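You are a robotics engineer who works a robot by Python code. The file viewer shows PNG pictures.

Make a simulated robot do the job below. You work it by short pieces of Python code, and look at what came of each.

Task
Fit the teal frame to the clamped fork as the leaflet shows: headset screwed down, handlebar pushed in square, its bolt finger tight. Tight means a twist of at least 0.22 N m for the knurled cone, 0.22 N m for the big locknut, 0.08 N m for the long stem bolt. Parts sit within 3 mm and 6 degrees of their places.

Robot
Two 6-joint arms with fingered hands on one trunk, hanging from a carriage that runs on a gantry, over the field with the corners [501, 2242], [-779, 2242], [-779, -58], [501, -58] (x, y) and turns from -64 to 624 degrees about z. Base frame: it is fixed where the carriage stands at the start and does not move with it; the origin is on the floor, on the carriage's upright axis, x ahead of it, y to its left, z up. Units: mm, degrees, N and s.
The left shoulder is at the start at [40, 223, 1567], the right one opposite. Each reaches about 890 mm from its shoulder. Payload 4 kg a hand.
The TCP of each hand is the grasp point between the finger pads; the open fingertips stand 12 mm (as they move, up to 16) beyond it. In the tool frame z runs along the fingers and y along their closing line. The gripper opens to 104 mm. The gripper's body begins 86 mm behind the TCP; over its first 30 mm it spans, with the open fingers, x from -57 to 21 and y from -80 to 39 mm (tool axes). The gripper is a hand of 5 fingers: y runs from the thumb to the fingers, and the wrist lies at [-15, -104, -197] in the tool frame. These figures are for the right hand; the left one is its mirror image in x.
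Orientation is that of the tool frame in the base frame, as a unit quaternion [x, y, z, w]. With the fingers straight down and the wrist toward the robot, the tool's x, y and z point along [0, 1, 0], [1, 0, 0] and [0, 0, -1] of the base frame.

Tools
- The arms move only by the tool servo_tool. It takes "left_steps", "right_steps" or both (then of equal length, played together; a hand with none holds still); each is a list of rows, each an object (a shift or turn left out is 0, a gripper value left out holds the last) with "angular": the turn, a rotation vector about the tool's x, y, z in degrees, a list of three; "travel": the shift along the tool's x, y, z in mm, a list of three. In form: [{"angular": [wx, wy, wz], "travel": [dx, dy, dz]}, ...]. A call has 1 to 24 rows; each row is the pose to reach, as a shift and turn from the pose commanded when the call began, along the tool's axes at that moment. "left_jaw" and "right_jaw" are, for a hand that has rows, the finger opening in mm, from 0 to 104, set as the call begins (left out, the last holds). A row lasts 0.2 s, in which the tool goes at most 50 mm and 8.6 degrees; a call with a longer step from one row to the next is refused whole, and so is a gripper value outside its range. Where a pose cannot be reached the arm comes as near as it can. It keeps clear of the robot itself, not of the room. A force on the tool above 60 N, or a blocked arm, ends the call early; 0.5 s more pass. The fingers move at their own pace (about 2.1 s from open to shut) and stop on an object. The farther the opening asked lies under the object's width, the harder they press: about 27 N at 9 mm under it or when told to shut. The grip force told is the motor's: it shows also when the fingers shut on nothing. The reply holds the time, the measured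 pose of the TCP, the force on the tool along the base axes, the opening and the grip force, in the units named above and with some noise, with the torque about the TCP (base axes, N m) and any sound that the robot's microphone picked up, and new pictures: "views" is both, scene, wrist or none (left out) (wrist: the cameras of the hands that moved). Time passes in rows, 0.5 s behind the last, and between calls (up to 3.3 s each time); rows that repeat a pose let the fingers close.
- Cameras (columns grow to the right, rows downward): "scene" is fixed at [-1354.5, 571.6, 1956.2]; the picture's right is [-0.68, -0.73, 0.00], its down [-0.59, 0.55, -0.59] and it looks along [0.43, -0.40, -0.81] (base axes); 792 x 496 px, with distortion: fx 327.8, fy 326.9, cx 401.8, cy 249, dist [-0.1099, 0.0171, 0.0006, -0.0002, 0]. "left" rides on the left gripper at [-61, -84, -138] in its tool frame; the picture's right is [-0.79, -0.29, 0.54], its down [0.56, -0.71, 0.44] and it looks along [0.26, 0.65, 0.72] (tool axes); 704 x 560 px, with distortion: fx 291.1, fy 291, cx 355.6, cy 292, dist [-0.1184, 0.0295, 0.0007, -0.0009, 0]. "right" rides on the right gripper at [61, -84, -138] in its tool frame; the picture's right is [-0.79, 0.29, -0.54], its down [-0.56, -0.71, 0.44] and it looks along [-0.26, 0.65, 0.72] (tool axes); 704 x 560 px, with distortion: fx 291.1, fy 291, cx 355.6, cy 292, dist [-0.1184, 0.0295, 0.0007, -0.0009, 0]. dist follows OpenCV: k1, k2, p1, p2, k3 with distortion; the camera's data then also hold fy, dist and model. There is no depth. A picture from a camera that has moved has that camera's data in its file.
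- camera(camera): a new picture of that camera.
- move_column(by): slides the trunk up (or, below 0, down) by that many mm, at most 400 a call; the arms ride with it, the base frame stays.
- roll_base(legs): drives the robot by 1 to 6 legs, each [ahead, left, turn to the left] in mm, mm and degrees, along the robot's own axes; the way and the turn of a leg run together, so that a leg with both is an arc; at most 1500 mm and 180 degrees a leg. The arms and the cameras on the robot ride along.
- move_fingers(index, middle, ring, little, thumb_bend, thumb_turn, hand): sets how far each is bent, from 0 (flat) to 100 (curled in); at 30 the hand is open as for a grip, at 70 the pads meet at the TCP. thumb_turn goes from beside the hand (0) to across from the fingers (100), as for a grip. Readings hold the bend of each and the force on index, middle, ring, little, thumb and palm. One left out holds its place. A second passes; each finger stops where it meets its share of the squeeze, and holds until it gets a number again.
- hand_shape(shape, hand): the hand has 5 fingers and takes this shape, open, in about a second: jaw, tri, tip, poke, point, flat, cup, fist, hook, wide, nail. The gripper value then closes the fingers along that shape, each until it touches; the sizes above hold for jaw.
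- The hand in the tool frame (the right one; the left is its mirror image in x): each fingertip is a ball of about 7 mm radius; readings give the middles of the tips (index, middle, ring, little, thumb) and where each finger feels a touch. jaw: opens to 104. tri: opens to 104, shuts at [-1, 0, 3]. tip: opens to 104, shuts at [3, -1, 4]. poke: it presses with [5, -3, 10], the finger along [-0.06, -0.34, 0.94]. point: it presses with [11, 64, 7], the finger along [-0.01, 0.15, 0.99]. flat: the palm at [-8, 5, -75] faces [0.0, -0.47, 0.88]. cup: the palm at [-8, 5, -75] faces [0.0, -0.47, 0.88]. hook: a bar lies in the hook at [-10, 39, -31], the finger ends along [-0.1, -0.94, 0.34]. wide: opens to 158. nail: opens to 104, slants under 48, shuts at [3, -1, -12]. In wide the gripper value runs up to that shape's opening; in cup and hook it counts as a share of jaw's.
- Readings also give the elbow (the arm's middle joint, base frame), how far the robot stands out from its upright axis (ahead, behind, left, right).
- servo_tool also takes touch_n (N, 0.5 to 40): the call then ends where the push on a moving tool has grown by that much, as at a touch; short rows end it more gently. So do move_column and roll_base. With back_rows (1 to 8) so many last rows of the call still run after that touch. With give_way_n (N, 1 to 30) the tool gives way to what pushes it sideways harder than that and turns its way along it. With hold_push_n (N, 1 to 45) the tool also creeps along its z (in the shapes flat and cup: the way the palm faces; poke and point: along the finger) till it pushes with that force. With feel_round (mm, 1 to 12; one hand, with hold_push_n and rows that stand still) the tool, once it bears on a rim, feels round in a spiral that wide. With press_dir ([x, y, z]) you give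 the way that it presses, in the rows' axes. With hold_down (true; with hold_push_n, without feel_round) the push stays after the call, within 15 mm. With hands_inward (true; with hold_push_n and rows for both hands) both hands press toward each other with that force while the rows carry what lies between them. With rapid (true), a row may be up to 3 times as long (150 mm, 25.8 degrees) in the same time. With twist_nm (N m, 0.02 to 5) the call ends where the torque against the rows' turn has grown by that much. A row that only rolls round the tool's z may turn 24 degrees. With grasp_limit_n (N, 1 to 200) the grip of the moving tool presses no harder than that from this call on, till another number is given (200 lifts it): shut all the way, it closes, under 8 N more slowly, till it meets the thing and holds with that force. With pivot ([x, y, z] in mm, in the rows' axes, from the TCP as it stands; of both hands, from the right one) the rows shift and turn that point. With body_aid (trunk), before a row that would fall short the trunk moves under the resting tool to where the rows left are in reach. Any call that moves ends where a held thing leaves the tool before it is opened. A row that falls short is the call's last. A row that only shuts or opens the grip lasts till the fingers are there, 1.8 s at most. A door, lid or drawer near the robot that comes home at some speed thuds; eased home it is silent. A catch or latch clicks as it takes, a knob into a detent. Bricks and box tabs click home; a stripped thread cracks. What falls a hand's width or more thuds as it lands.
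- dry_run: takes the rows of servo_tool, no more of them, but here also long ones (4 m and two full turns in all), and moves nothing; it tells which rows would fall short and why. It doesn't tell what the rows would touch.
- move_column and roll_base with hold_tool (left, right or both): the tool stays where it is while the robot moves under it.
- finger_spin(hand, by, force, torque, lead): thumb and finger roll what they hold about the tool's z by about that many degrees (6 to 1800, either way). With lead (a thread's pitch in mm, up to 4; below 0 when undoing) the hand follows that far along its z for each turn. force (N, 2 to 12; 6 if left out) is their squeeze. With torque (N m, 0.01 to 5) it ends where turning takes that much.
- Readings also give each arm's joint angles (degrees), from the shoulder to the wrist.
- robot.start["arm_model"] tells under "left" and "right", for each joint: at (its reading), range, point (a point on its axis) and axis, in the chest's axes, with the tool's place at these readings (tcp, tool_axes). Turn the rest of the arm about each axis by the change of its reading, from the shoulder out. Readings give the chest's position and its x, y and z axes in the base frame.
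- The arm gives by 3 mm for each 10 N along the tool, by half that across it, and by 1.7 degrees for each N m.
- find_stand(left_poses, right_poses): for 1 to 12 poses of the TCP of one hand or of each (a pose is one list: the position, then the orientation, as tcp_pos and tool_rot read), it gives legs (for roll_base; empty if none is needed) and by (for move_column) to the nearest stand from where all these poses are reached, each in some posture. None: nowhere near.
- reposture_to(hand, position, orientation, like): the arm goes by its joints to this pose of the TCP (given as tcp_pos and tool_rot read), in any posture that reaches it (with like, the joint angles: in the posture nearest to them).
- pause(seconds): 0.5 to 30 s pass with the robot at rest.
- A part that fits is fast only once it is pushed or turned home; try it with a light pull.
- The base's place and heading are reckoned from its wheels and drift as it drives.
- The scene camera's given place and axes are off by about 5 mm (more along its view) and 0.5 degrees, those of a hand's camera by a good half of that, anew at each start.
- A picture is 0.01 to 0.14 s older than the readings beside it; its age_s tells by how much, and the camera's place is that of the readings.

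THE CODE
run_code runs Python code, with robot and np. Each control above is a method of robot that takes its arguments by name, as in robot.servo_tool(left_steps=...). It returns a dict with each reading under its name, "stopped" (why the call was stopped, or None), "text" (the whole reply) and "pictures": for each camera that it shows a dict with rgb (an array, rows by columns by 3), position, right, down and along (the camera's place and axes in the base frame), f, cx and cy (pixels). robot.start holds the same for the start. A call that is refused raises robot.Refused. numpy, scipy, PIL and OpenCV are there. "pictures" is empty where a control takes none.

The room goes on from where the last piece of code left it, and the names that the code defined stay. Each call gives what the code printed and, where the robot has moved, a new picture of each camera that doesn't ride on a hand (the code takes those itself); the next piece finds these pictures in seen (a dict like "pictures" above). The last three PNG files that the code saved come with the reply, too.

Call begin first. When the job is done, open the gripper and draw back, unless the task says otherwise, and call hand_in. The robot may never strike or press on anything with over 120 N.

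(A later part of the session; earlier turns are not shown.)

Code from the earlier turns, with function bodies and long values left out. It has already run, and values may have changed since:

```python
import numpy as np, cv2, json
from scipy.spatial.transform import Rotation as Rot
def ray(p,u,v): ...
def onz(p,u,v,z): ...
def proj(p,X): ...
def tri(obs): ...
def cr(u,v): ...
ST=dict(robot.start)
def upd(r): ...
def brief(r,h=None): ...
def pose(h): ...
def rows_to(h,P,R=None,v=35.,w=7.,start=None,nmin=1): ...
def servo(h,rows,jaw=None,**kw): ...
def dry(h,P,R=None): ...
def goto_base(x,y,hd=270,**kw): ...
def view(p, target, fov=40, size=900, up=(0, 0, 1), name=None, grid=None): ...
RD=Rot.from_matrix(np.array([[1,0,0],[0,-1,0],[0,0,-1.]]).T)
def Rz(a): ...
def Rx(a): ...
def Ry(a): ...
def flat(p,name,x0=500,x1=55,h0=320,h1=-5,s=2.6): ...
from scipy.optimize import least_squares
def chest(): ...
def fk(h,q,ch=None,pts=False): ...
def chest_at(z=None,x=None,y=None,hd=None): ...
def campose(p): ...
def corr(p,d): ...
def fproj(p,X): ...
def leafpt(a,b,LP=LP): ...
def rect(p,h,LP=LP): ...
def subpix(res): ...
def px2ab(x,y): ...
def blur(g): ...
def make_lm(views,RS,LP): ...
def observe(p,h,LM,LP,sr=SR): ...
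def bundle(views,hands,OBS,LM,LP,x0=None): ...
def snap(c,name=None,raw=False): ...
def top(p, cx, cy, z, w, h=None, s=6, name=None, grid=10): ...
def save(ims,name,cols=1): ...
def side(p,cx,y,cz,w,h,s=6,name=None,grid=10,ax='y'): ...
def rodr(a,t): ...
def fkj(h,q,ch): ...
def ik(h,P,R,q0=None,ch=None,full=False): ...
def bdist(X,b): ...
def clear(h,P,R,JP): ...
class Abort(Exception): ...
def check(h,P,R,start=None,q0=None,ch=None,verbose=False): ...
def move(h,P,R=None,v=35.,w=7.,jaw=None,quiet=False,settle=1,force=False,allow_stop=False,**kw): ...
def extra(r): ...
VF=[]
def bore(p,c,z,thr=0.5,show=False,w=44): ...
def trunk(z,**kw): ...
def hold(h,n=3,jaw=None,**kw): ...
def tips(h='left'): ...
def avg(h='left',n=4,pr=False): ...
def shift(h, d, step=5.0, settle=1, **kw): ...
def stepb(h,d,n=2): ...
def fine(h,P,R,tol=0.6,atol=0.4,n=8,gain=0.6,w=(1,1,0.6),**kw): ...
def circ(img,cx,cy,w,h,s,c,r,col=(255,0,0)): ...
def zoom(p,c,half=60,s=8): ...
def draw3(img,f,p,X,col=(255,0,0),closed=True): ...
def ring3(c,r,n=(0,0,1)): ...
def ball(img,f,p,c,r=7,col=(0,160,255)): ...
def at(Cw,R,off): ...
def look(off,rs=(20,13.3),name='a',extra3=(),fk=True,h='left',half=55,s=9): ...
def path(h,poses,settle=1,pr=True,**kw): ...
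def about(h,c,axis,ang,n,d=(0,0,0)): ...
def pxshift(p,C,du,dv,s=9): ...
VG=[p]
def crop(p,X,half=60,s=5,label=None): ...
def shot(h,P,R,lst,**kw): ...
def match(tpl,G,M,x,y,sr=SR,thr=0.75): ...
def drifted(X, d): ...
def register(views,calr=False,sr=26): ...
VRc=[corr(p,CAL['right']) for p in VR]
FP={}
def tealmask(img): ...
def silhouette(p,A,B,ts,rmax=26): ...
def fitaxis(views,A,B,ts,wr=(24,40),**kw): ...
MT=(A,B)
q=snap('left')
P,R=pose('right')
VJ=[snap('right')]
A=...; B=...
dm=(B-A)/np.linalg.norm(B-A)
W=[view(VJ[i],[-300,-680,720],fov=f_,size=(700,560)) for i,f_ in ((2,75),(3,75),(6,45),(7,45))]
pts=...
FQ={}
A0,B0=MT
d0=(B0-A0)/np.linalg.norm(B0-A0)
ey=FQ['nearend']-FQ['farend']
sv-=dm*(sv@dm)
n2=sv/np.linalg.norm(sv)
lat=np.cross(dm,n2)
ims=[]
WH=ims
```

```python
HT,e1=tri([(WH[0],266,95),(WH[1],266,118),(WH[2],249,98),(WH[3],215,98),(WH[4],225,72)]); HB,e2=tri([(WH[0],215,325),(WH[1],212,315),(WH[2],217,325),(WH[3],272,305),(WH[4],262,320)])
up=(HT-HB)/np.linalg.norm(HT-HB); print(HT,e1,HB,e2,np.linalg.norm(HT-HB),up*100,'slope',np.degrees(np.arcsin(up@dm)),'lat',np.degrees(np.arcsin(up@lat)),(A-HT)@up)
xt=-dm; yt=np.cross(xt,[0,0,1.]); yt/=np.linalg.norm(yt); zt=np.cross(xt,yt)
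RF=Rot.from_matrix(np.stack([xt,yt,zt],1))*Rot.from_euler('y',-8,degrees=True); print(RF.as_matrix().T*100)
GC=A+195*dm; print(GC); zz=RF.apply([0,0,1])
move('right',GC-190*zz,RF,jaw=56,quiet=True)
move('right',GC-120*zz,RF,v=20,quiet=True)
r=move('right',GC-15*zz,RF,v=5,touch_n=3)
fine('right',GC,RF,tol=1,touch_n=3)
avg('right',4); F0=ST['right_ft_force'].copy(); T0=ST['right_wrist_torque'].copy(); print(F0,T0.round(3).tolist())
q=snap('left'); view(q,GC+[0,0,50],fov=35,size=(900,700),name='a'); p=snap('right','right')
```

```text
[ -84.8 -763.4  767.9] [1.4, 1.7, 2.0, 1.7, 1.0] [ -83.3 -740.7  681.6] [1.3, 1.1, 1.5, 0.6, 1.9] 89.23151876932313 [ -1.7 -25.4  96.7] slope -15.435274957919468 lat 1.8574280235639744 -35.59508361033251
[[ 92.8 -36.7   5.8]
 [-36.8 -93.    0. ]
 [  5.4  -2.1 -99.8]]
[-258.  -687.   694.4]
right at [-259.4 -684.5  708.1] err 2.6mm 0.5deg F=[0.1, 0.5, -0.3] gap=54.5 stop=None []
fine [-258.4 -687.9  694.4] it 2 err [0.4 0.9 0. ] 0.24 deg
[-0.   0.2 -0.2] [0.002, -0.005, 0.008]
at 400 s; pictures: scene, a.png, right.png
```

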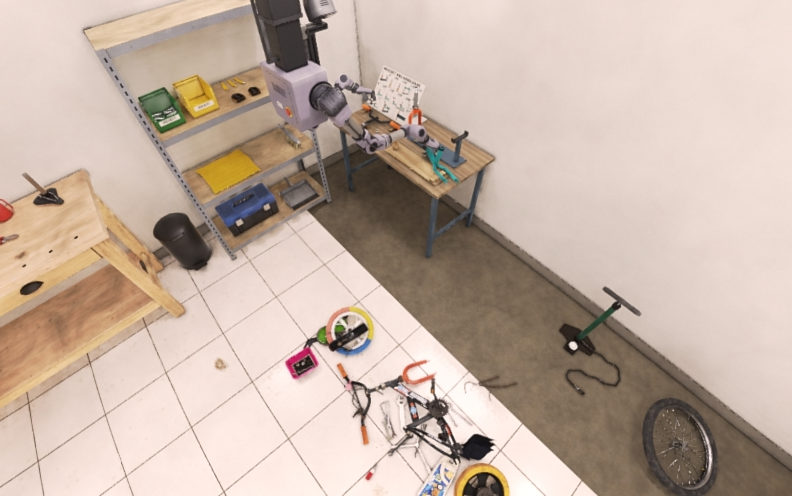

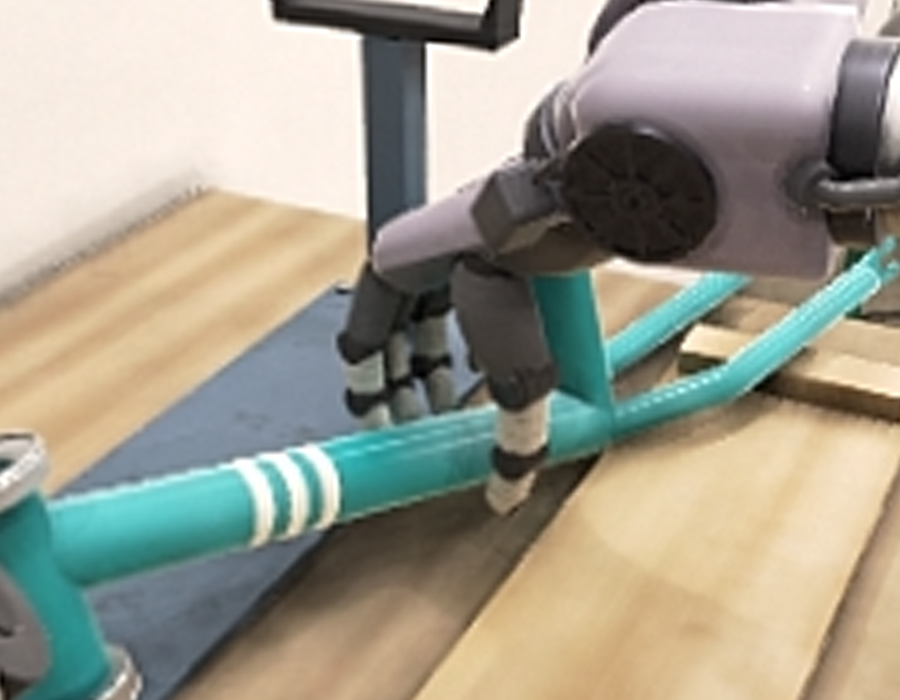

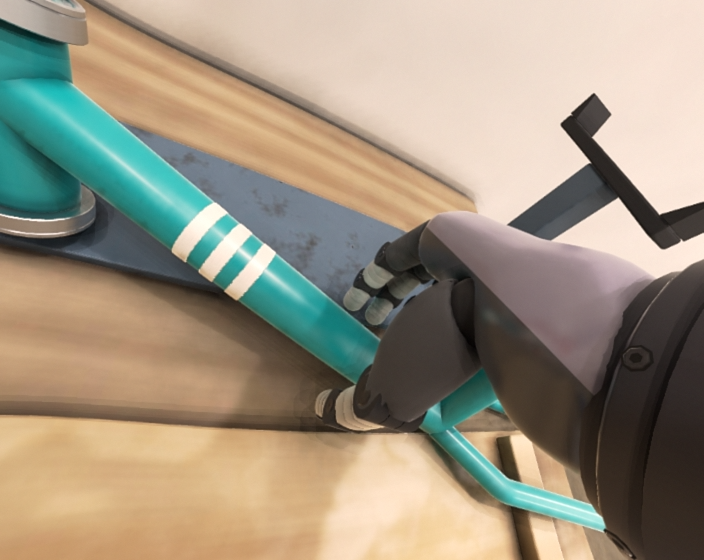

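```python
r=hold('right',10,jaw=0,grasp_limit_n=200); brief(r,'right'); print(r['right_fingertips'],extra(r))
G0=snap('right'); Pg,Rg=pose('right')
def load(n=3):
    avg('right',n); F=ST['right_ft_force']-F0; Tq=ST['right_wrist_torque']-T0; print('F',F,'T',Tq.round(3).tolist(),'com',np.cross(F,Tq)/(F@F)*1000,ST['right_finger forces'],ST['right_finger_gap'])
r=shift('right',[0,0,10],step=1.5); load(2)
r=shift('right',[-4,1,15],step=2); load(3)
G1=snap('right'); save([G0['rgb'],G1['rgb']],'b',2); q=snap('left'); view(q,[-300,-680,720],fov=50,size=(900,700),name='a');
```

```text
t=403.8 stop=None
 right: pos=[-258.6, -687.5, 695.0] F=[0.4, -0.7, 0.1] T=[-0.03, 0.02, 0.1] gap=20.3 g=27.1 ff=[13.8, 8.7, 4.5, 0.0, 26.1, 0.0]
[[6.9, 18.3, 4.5], [-10.6, 19.3, 4.6], [-27.2, 17.9, 0.6], [-46.3, 12.2, -11.8], [-0.5, -21.2, 3.7]] []
right [-257.5, -686.1, 701.1] F=[0.3, -0.6, -8.0] T=[-0.01, -0.03, 0.03] gap=19.9 ff=[14.3, 7.4, 3.2, 0.1, 25.1, 0.0] stop=None []
F [-0.2 -0.5 -7. ] T [-0.048, -0.02, 0.003] com [-2.9  6.8 -0.4] [14.4, 7.5, 3.1, 0.0, 25.2, 0.0] 19.3
right [-262.1, -684.9, 718.5] F=[0.3, -0.1, -8.4] T=[-0.04, -0.08, 0.0] gap=19.5 ff=[15.1, 7.0, 2.6, 0.0, 25.1, 0.1] stop=None []
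F [ 0.3  0.2 -7.6] T [-0.026, -0.065, -0.004] com [-8.5  3.4 -0.3] [15.1, 7.0, 2.6, 0.0, 25.1, 0.1] 19.4
at 411 s; pictures: scene, b.png, a.png
```

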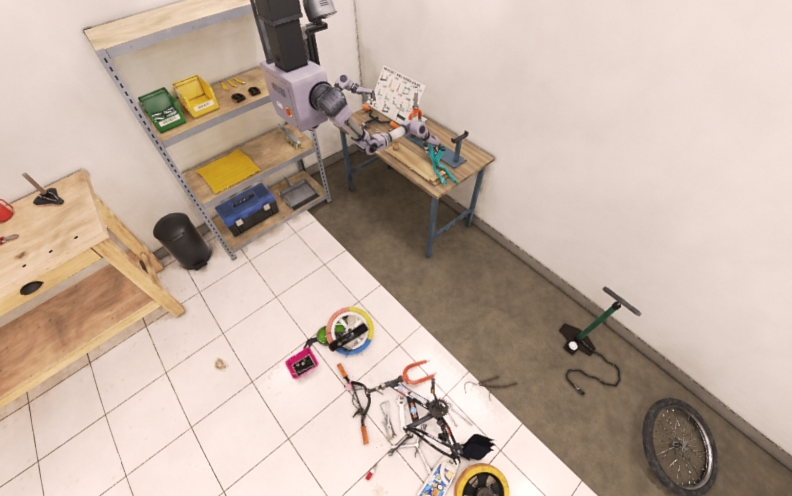

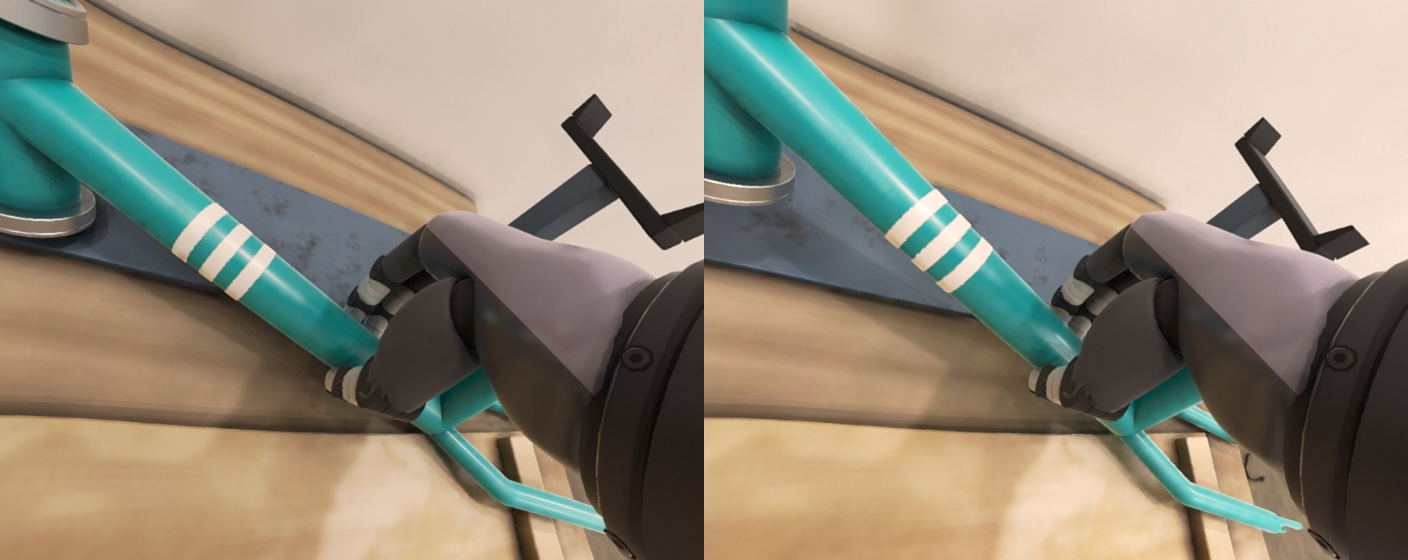

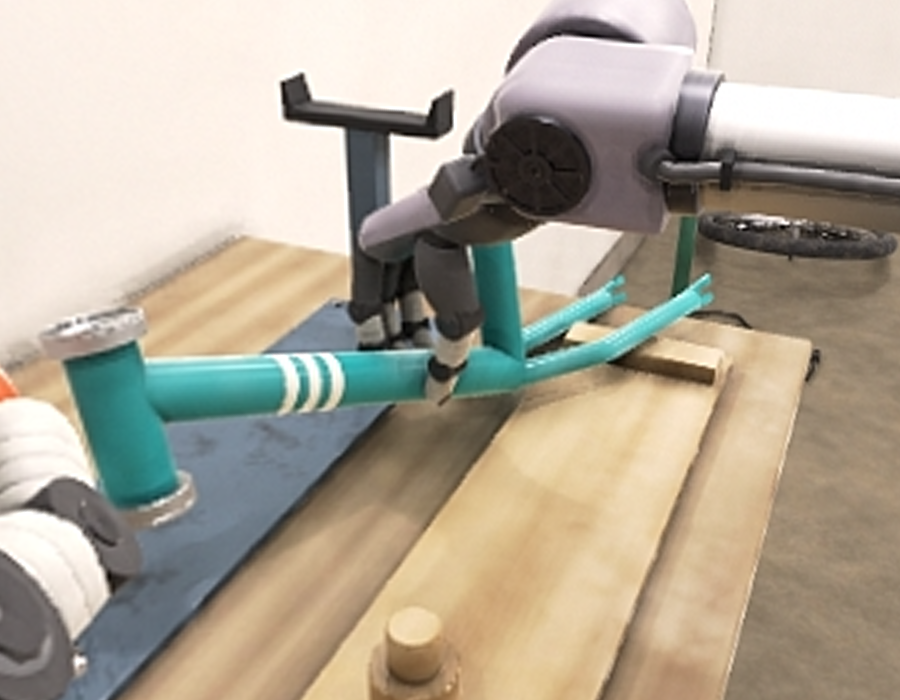

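```python
lat_h=np.cross([0,0,1],-dm); lat_h/=np.linalg.norm(lat_h)
ims=[];iq=[]
for i in range(3):
    P,R=pose('right'); r=path('right',about('right',P,lat_h,3,5,(0,0,4)),pr=False); load(3)
    ims.append(cv2.resize(snap('right')['rgb'],(470,374),interpolation=cv2.INTER_AREA)); iq.append(view(snap('left'),[-300,-680,720],fov=50,size=(470,374))['rgb'])
save(ims+iq,'a',3)
```

```text
F [-0.  -0.4 -7.6] T [-0.032, -0.082, -0.001] com [-10.7   4.3  -0.2] [14.9, 7.4, 1.8, 0.0, 24.5, 0.0] 19.4
F [ 0.4 -0.3 -7.8] T [0.001, -0.118, -0.024] com [-15.    0.1  -0.9] [14.5, 8.7, 1.1, 0.0, 24.5, 0.0] 19.4
F [ 0.1  0.3 -7.5] T [-0.019, -0.095, -0.011] com [-12.8   2.6  -0.1] [14.5, 8.4, 0.7, 0.0, 24.2, 0.0] 19.3
at 420 s; pictures: scene, a.png
```

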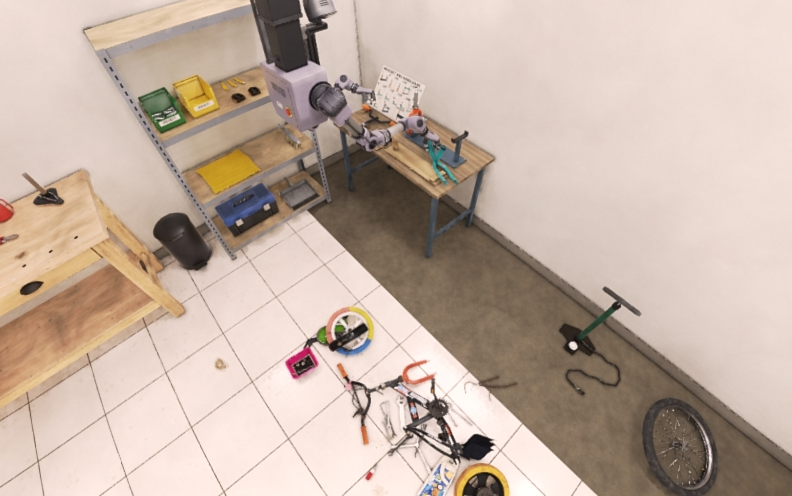

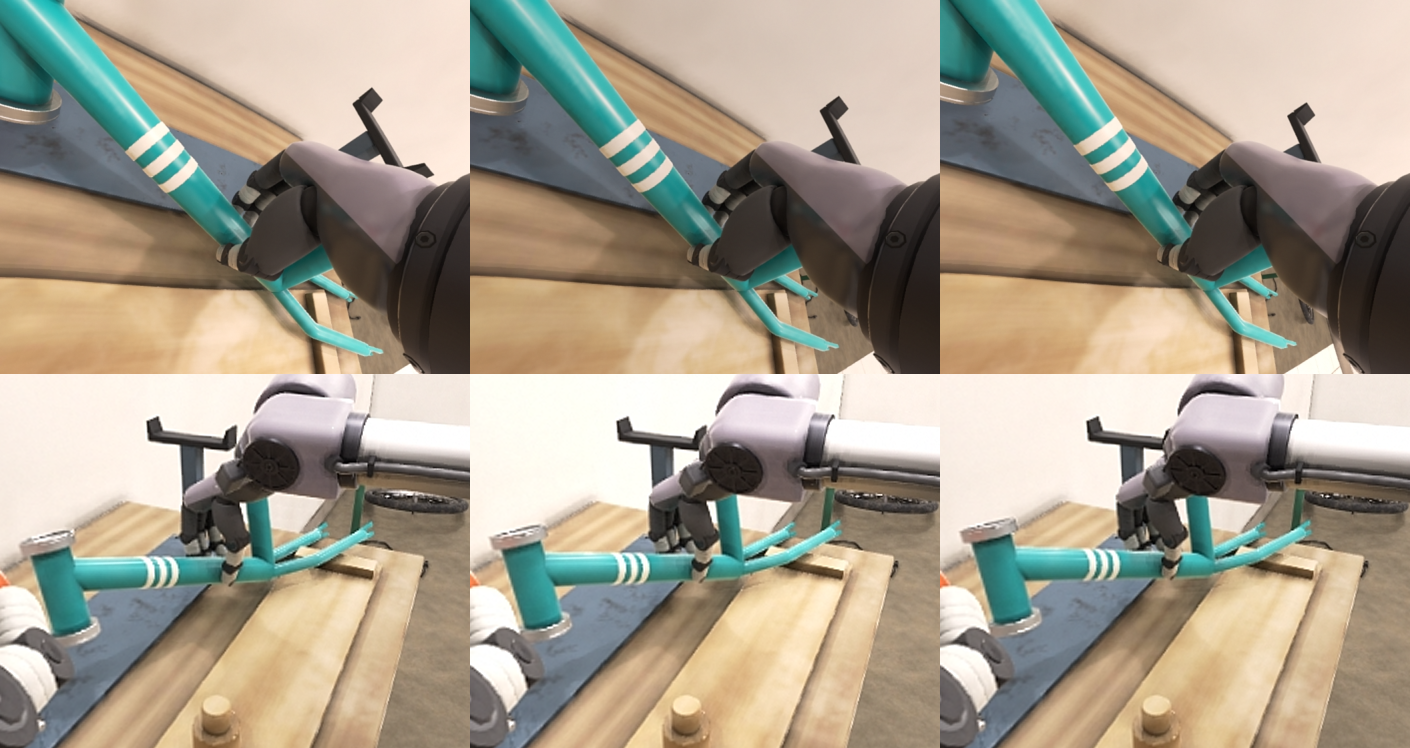

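```python
al_=np.radians(16.0)
def fm(al,n,y=0): return np.array([-((al+4.9)*np.cos(al_)+(n-35.5)*np.sin(al_)),y,-(al+4.9)*np.sin(al_)+(n-35.5)*np.cos(al_)])
FM={'HT':np.zeros(3),'HB':np.array([0,0,-88.]),'seat':fm(258,112),'stripe':fm(108,0),'nearend':fm(442,55,38.5),'farend':fm(442,55,-38.5),'nearbend':fm(334,11,38.5),'farbend':fm(334,11,-38.5),'junc':fm(275,0),'A':fm(4,0)}
print(FM)
def fitpose(obs,P0,R0):
    def f(x):
        R=Rot.from_rotvec(x[3:]/200)*R0; r=[]
        for k,p,u,v in obs:
            X=P0+x[:3]+R.apply(FM[k]); o,d=ray(p,u,v); e=(X-o)-d*((X-o)@d); r.append(e)
        return np.concatenate(r)
    s=least_squares(f,np.zeros(6),loss='soft_l1',f_scale=1.5); R=Rot.from_rotvec(s.x[3:]/200)*R0
    print('frame HT',P0+s.x[:3],'zyx',R.as_euler('ZYX',degrees=True),'res',np.linalg.norm(s.fun.reshape(-1,3),axis=1))
    return P0+s.x[:3],R
def drawframe(w,P,R):
    img=w['rgb'].copy(); f=lambda uv:uv; T=lambda X:P+R.apply(X); up=R.apply([0,0,1])
    for z in (0,-8,-88,-96): draw3(img,f,w,ring3(T([0,0,z]),23,up))
    draw3(img,f,w,T([FM[k] for k in ('A','junc','nearbend','nearend')]),closed=False); draw3(img,f,w,T([FM[k] for k in ('seat','junc','farbend','farend')]),closed=False)
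    draw3(img,f,w,ring3(T(FM['stripe']),15,R.apply(FM['junc']-FM['A']))); return img
VK=[snap('left'),snap('right')]
shot('left',[130,-640,930],Ry(30)*Rz(-60)*RD,VK)
W=[view(VK[0],[-230,-700,750],fov=60,size=(700,560)),view(VK[1],[-300,-670,715],fov=120,size=(700,560)),view(VK[2],[-230,-700,750],fov=60,size=(700,560)),view(snap('scene'),[-300,-680,720],fov=18,size=(700,560))]
W[1]=VK[1].copy(); W[1]['rgb']=VK[1]['rgb'][:,:700]
save([w['rgb'] for w in W],'a',2)
```

```text
{'HT': array([0., 0., 0.]), 'HB': array([  0.,   0., -88.]), 'seat': array([-273.8,    0. ,    1.1]), 'stripe': array([-98.7,   0. , -65.2]), 'nearend': array([-435. ,   38.5, -104.4]), 'farend': array([-435. ,  -38.5, -104.4]), 'nearbend': array([-319. ,   38.5, -117. ]), 'farbend': array([-319. ,  -38.5, -117. ]), 'junc': array([-259.3,    0. , -111.3]), 'A': array([  1.2,   0. , -36.6])}
at 422 s; pictures: scene, a.png
```

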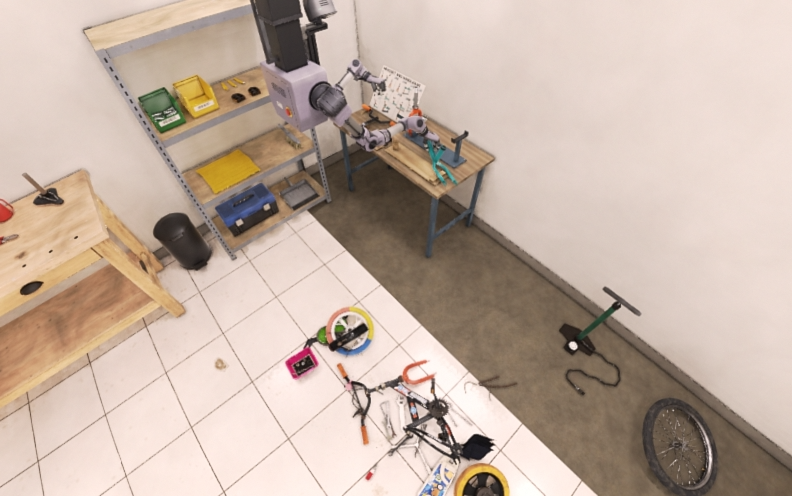

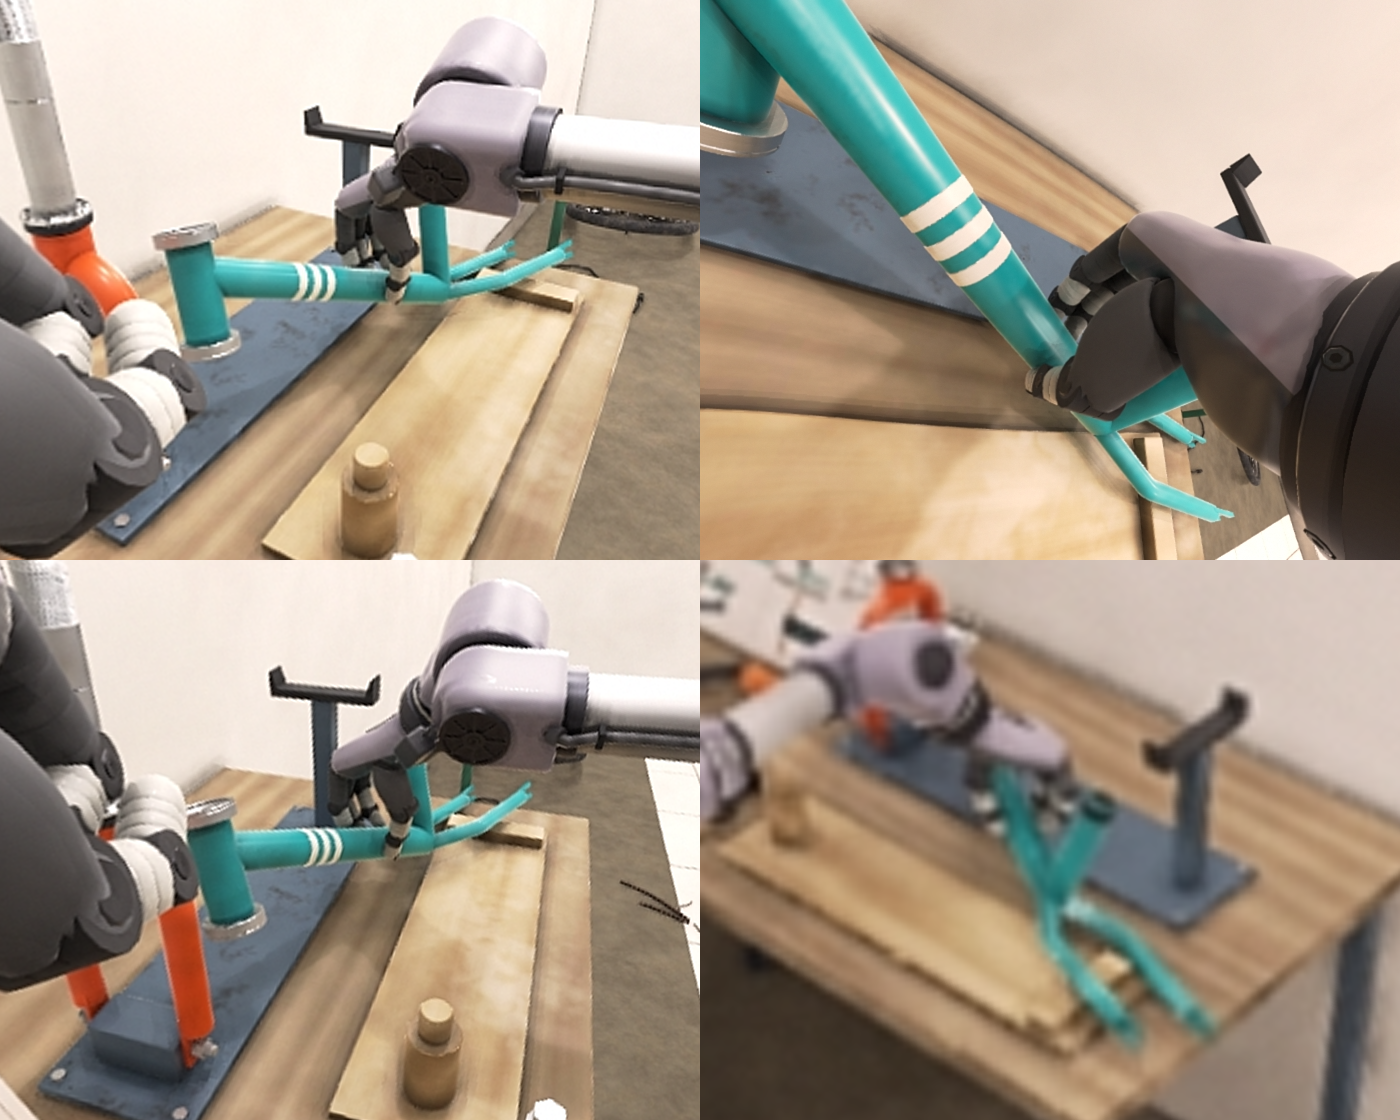

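```python
obs=[('HT',W[0],184,229),('HT',W[2],205,247),('HB',W[0],211,340),('HB',W[2],236,353),('stripe',W[0],318,281),('stripe',W[1],254,228),('stripe',W[2],324,286),
('nearend',W[0],560,253),('nearend',W[1],513,512),('nearend',W[2],521,236),('farend',W[0],501,251),('farend',W[1],490,436),('farend',W[2],462,240),('nearbend',W[1],452,489)]
FPp,FPr=fitpose(obs,np.array([-110,-760,840.]),Rot.from_euler('ZYX',[-22,-8,15],degrees=True))
print({k:FPp+FPr.apply(v) for k,v in FM.items()})
save([drawframe(w,FPp,FPr) for w in W[:3]],'a',2)
print('peg top',tri([(W[0],371,455),(W[2],435,450)]))
save([top(v,-53,-583,742,70,s=6,grid=5) for v in (VG[0],VF[0],VF[2])]+[side(v,-583,-53.5,712,100,100,s=4.2,ax='x') for v in (VK[0],VK[2])]+[top(VRc[8],-425,-583,680,140,s=3)],'b',3)
```

```text
frame HT [-107.6 -765.8  834.8] zyx [-18.2  -6.3  19.1] res [4.6 3.3 0.2 3.1 8.8 1.3 7.7 3.1 1.7 6.4 1.9 3.  4.9 7.2]
{'HT': array([-107.6, -765.8,  834.8]), 'HB': array([ -89.9, -741.3,  752.1]), 'seat': array([-366.3, -681. ,  805.7]), 'stripe': array([-187.7, -717. ,  762.6]), 'nearend': array([-487.2, -566.6,  701.3]), 'farend': array([-507.3, -636.6,  676.3]), 'nearbend': array([-375.2, -599.2,  702.3]), 'farbend': array([-395.4, -669.2,  677.3]), 'junc': array([-330. , -654.3,  701.7]), 'A': array([ -99.1, -756. ,  800.6])}
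peg top (array([ -54.9, -583.6,  741.7]), [0.3, 0.3])
at 422 s; pictures: a.png, b.png
```

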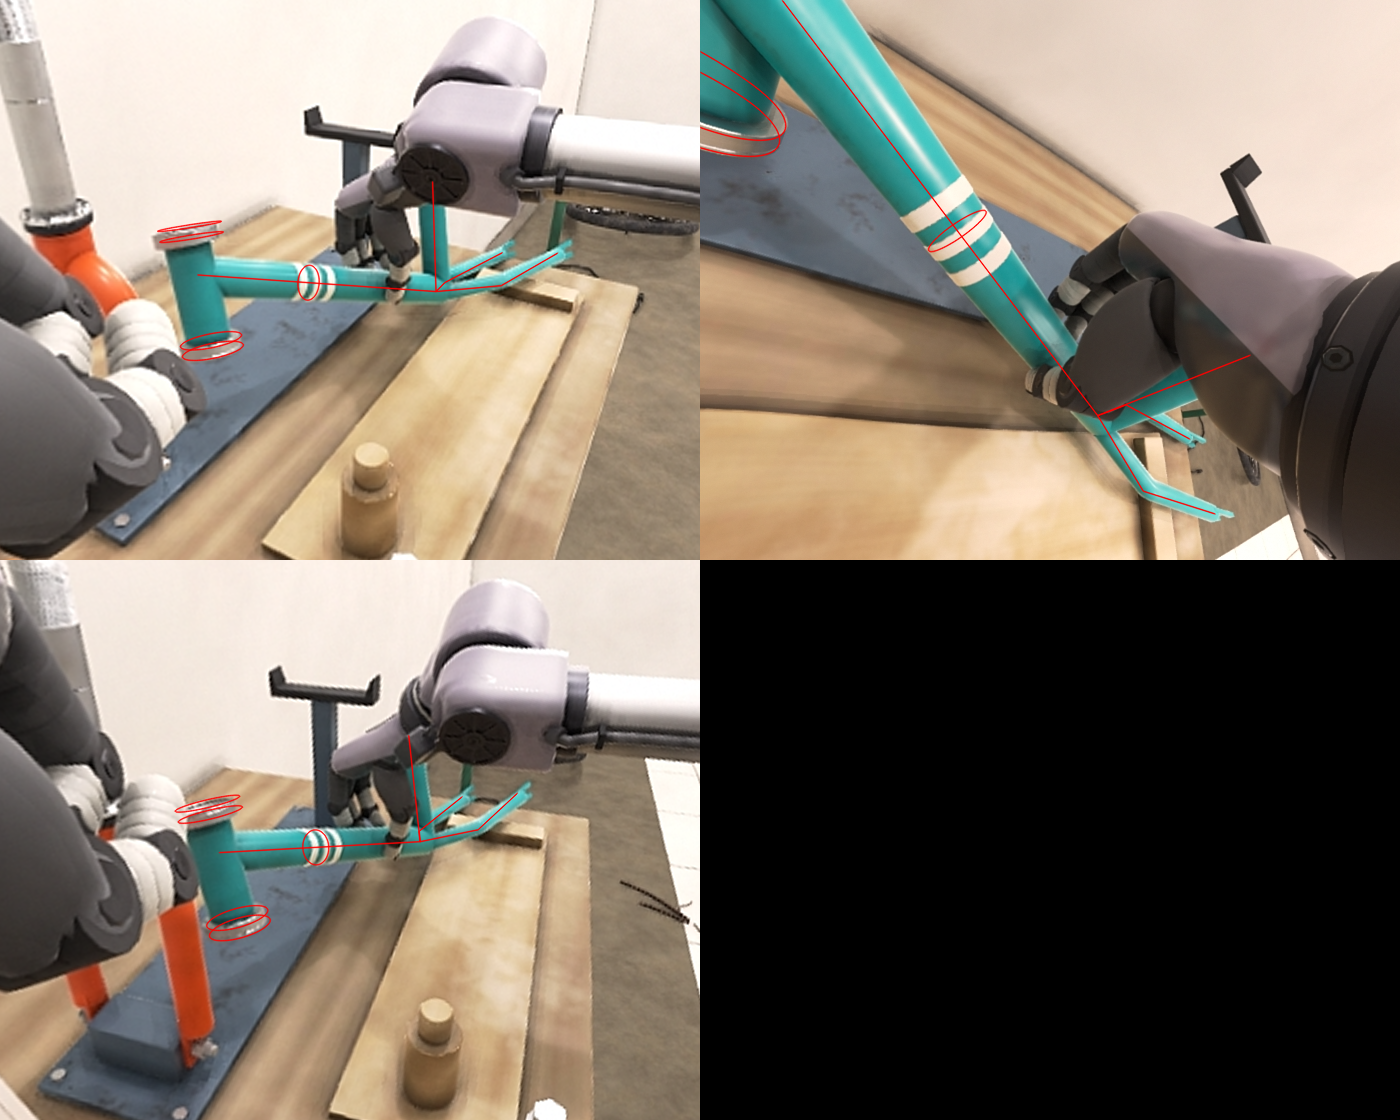

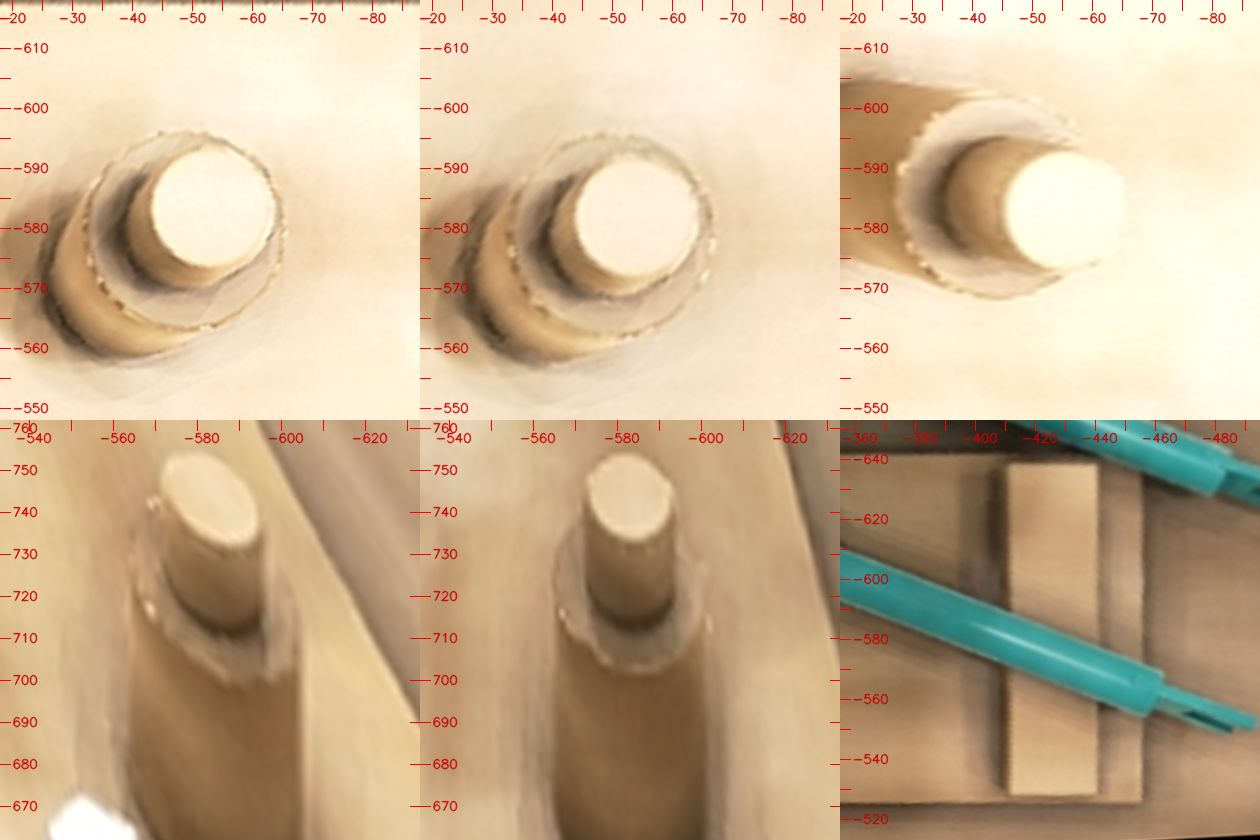

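```python
P,R=pose('right'); axm=FPr.apply(FM['A']-FM['junc']); axm/=np.linalg.norm(axm); print(axm*100)
fx=FPr.apply([1,0,0])
ps=about('right',P,fx,-21,14,(0,0,6))
print(check('right',*ps[-1],verbose=True)[0])
r=path('right',ps,touch_n=5); load(2)
VK=[snap('left'),snap('right')]
W=[view(VK[0],[-230,-700,750],fov=60,size=(704,560)),VK[1]]
save([w['rgb'] for w in W],'a',2)
```

```text
[ 85.2 -37.5  36.5]
check right [-263.  -684.9  738.9] err 0.0 q [ 16.  -5.   0.  66. -50. -38.  51.] minq2 -5 clear 137 fork
0.0029566686211209784
right [-261.9, -685.8, 737.0] F=[-0.7, 0.5, -7.8] T=[0.06, 0.0, -0.02] gap=19.1 ff=[13.8, 7.8, 3.3, 0.0, 25.8, 0.1] stop=None []
F [ 1.2 -0.5 -7.1] T [0.038, 0.03, -0.048] com [ 4.5 -3.9  1.1] [13.7, 7.7, 3.4, 0.0, 25.7, 0.0] 19.1
at 426 s; pictures: scene, a.png
```

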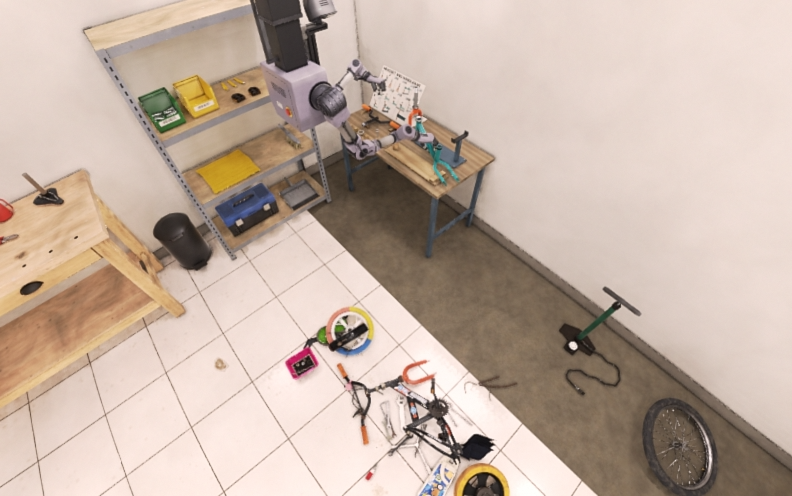

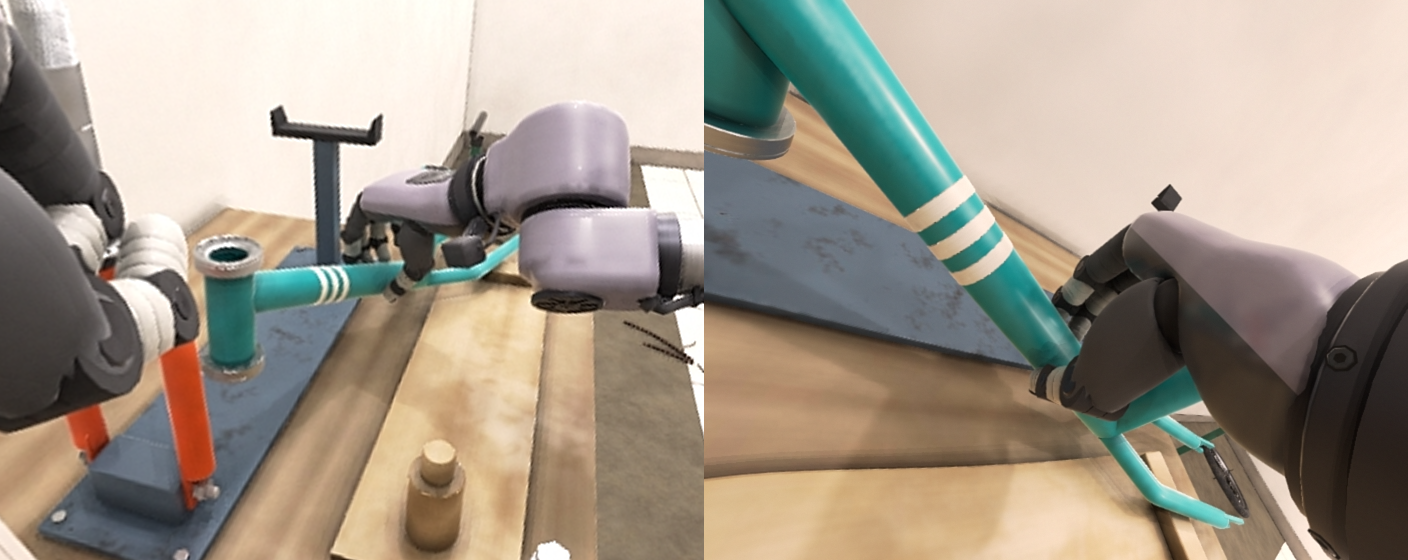

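```python
P,R=pose('right')
ps=about('right',P,[0,0,1],13,20,(8,65,10))
print(check('right',*ps[-1],verbose=True)[0])
rows=rows_to('right',P+[20,102,10],Rz(20)*R,v=30,w=6); print(robot.dry_run(right_steps=rows)['text'])
r=path('right',ps,touch_n=5); load(2)
VK=[snap('left'),snap('right')]
shot('left',[150,-520,900],Ry(25)*Rz(-40)*RD,VK)
W=[view(VK[0],[-150,-650,750],fov=60,size=(704,560)),VK[1],view(VK[2],[-150,-650,750],fov=60,size=(704,560)),view(snap('scene'),[-300,-640,720],fov=18,size=(704,560))]
save([w['rgb'] for w in W],'a',2)
```

```text
check right [-253.9 -620.8  747. ] err 0.0 q [  3.  -5.   0.  89. -27. -37.  22.] minq2 -5 clear 145 table
0.04079082432393509
every row is in reach
right fingertips at the last pose, as now bent (base frame): [[-237.0, -603.0, 750.0], [-254.0, -601.0, 750.0], [-270.0, -593.0, 755.0], [-288.0, -587.0, 767.0], [-241.0, -564.0, 737.0]]
right [-254.5, -620.6, 748.5] F=[0.7, -0.6, -7.8] T=[0.01, -0.04, 0.09] gap=18.9 ff=[12.9, 7.8, 2.4, 0.0, 25.5, 0.0] stop=None []
F [-0.3 -0.6 -6.1] T [-0.008, -0.02, 0.052] com [-4.   1.6  0. ] [12.9, 7.8, 2.7, 0.1, 25.5, 0.0] 18.8
at 434 s; pictures: scene, a.png
```

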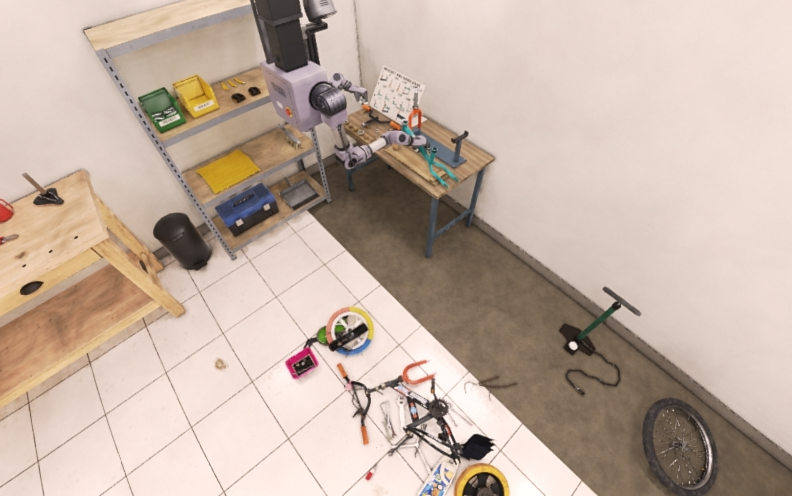

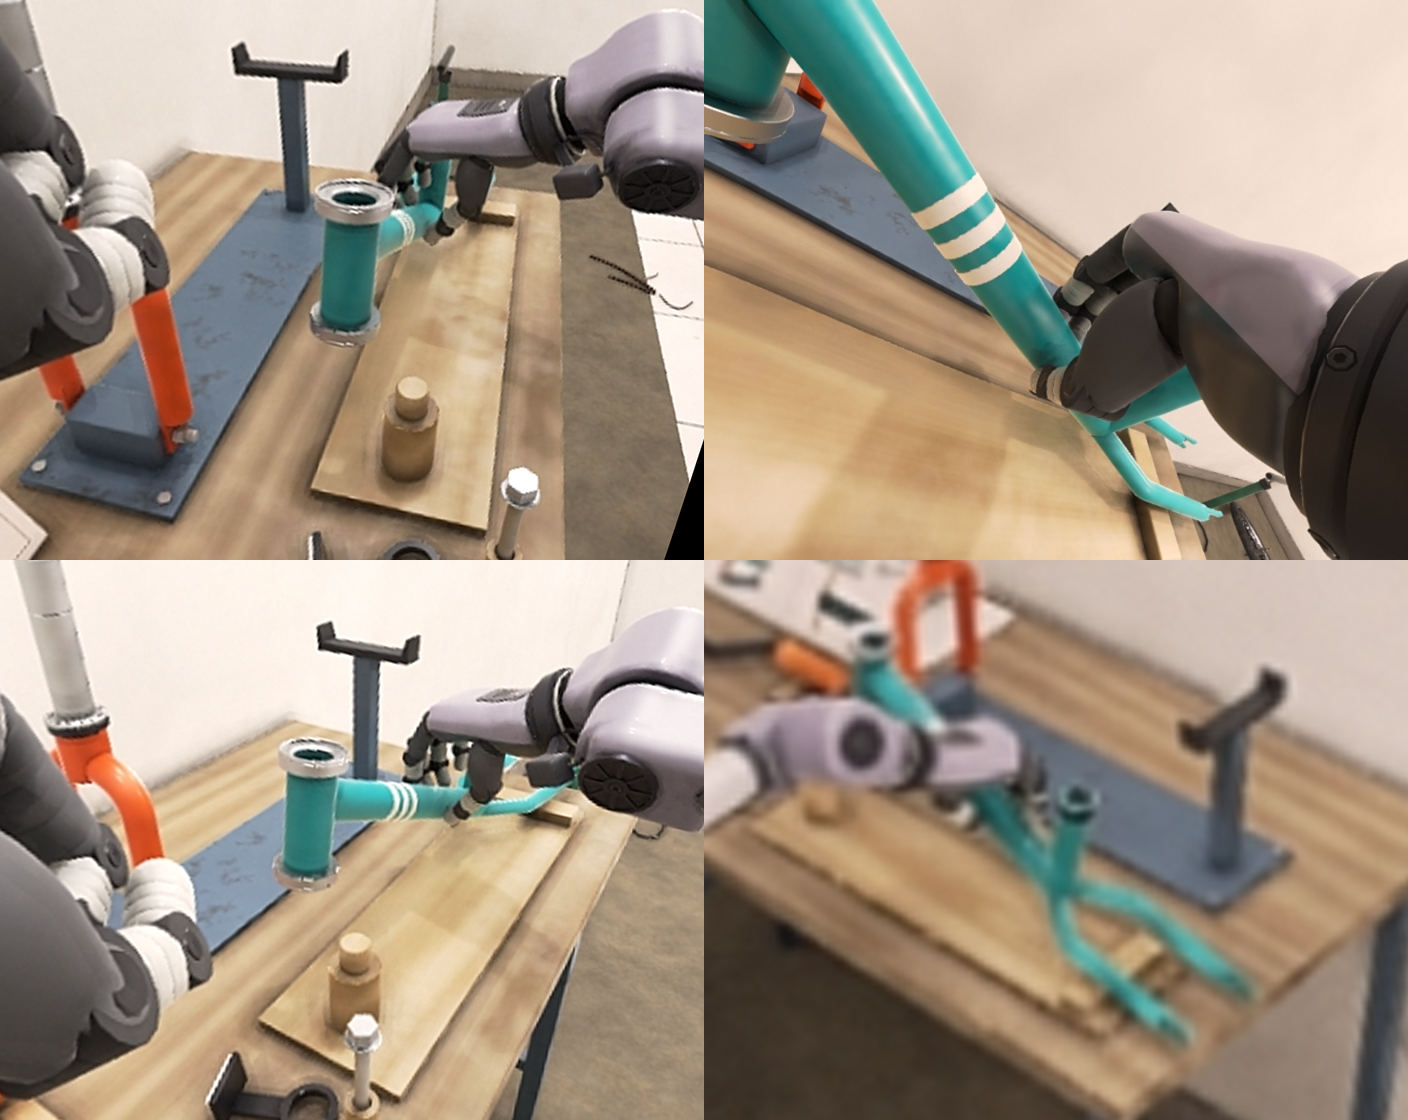

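```python
print(tri([(W[0],354,193),(W[2],315,191)]),tri([(W[0],345,318),(W[2],307,309)]))
obs=[('HT',W[0],354,193),('HT',W[2],315,191),('HB',W[0],345,318),('HB',W[2],307,309),('stripe',W[0],401,231),('stripe',W[1],259,229),('stripe',W[2],402,240),
('nearend',W[1],503,511),('farend',W[1],476,438),('nearbend',W[1],441,489)]
FPp,FPr=fitpose(obs,np.array([-80,-640,840.]),Rot.from_euler('ZYX',[-6,-6,0],degrees=True))
print({k:FPp+FPr.apply(v) for k,v in FM.items()})
save([drawframe(w,FPp,FPr) for w in W],'a',2)
```

```text
(array([ -74.5, -627.9,  864.9]), [1.4, 1.4]) (array([ -65.4, -631.2,  779. ]), [1.7, 1.7])
frame HT [ -85.9 -631.9  861. ] zyx [-4.  -8.4  0.9] res [1.3 4.6 2.  5.2 8.2 1.  7.1 1.  1.5 3.5]
{'HT': array([ -85.9, -631.9,  861. ]), 'HB': array([ -72.9, -631.4,  774. ]), 'seat': array([-356.2, -613.2,  822.1]), 'stripe': array([-173.7, -624.8,  782. ]), 'nearend': array([-497.2, -563.2,  694.8]), 'farend': array([-502.4, -640. ,  693.6]), 'nearbend': array([-380.9, -571. ,  699.3]), 'farbend': array([-386.1, -647.8,  698.1]), 'junc': array([-325.4, -613.6,  713.1]), 'A': array([ -79.3, -631.8,  825. ])}
at 434 s; pictures: a.png
```

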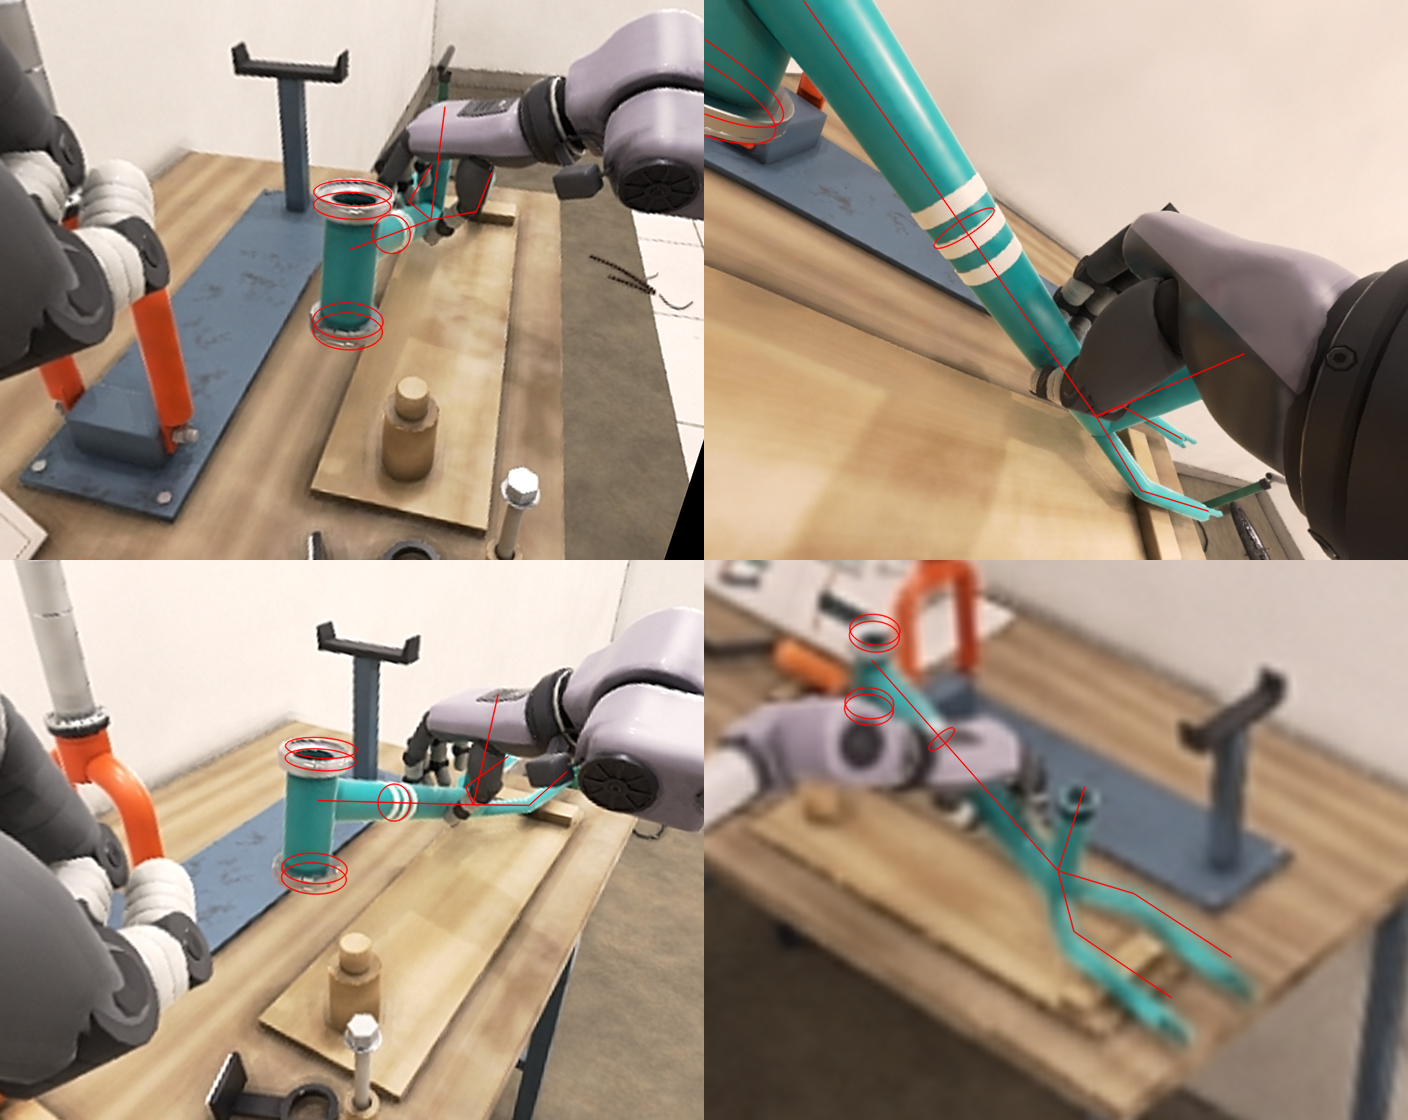

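```python
P,R=pose('right')
r=path('right',about('right',P,[0,0,1],4,14,(9,35,0)),touch_n=5)
P,R=pose('right')
r=path('right',about('right',P,[0,1,0],3.3,8,(0,0,-10)),touch_n=5); load(2)
VK=[snap('left')]
shot('left',[130,-640,900],Ry(30)*Rz(-60)*RD,VK)
shot('left',[130,-440,860],Ry(25)*Rz(-25)*RD,VK)
W=[view(v,[-54,-583,780],fov=2*np.degrees(np.arctan(80/np.linalg.norm(v['position']-[-54,-583,780]))),size=(470,620)) for v in VK]
save([w['rgb'] for w in W],'a',3)
```

```text
right [-245.2, -586.3, 748.3] F=[0.5, -0.4, -7.3] T=[0.02, 0.0, 0.04] gap=18.8 ff=[13.2, 7.0, 2.4, 0.0, 24.7, 0.1] stop=None []
right [-244.9, -585.2, 737.8] F=[-0.2, 0.0, -7.3] T=[0.07, -0.06, -0.04] gap=18.7 ff=[13.3, 7.3, 2.3, 0.0, 25.2, 0.0] stop=None []
F [ 0.3 -0.2 -6.8] T [0.042, -0.05, -0.018] com [-7.3 -6.1 -0.2] [13.2, 7.4, 2.3, 0.0, 25.1, 0.1] 18.7
skip [130, -440, 860] 0.0 -12 (np.float64(115.23557227067027), 'shelf')
at 442 s; pictures: scene, a.png
```

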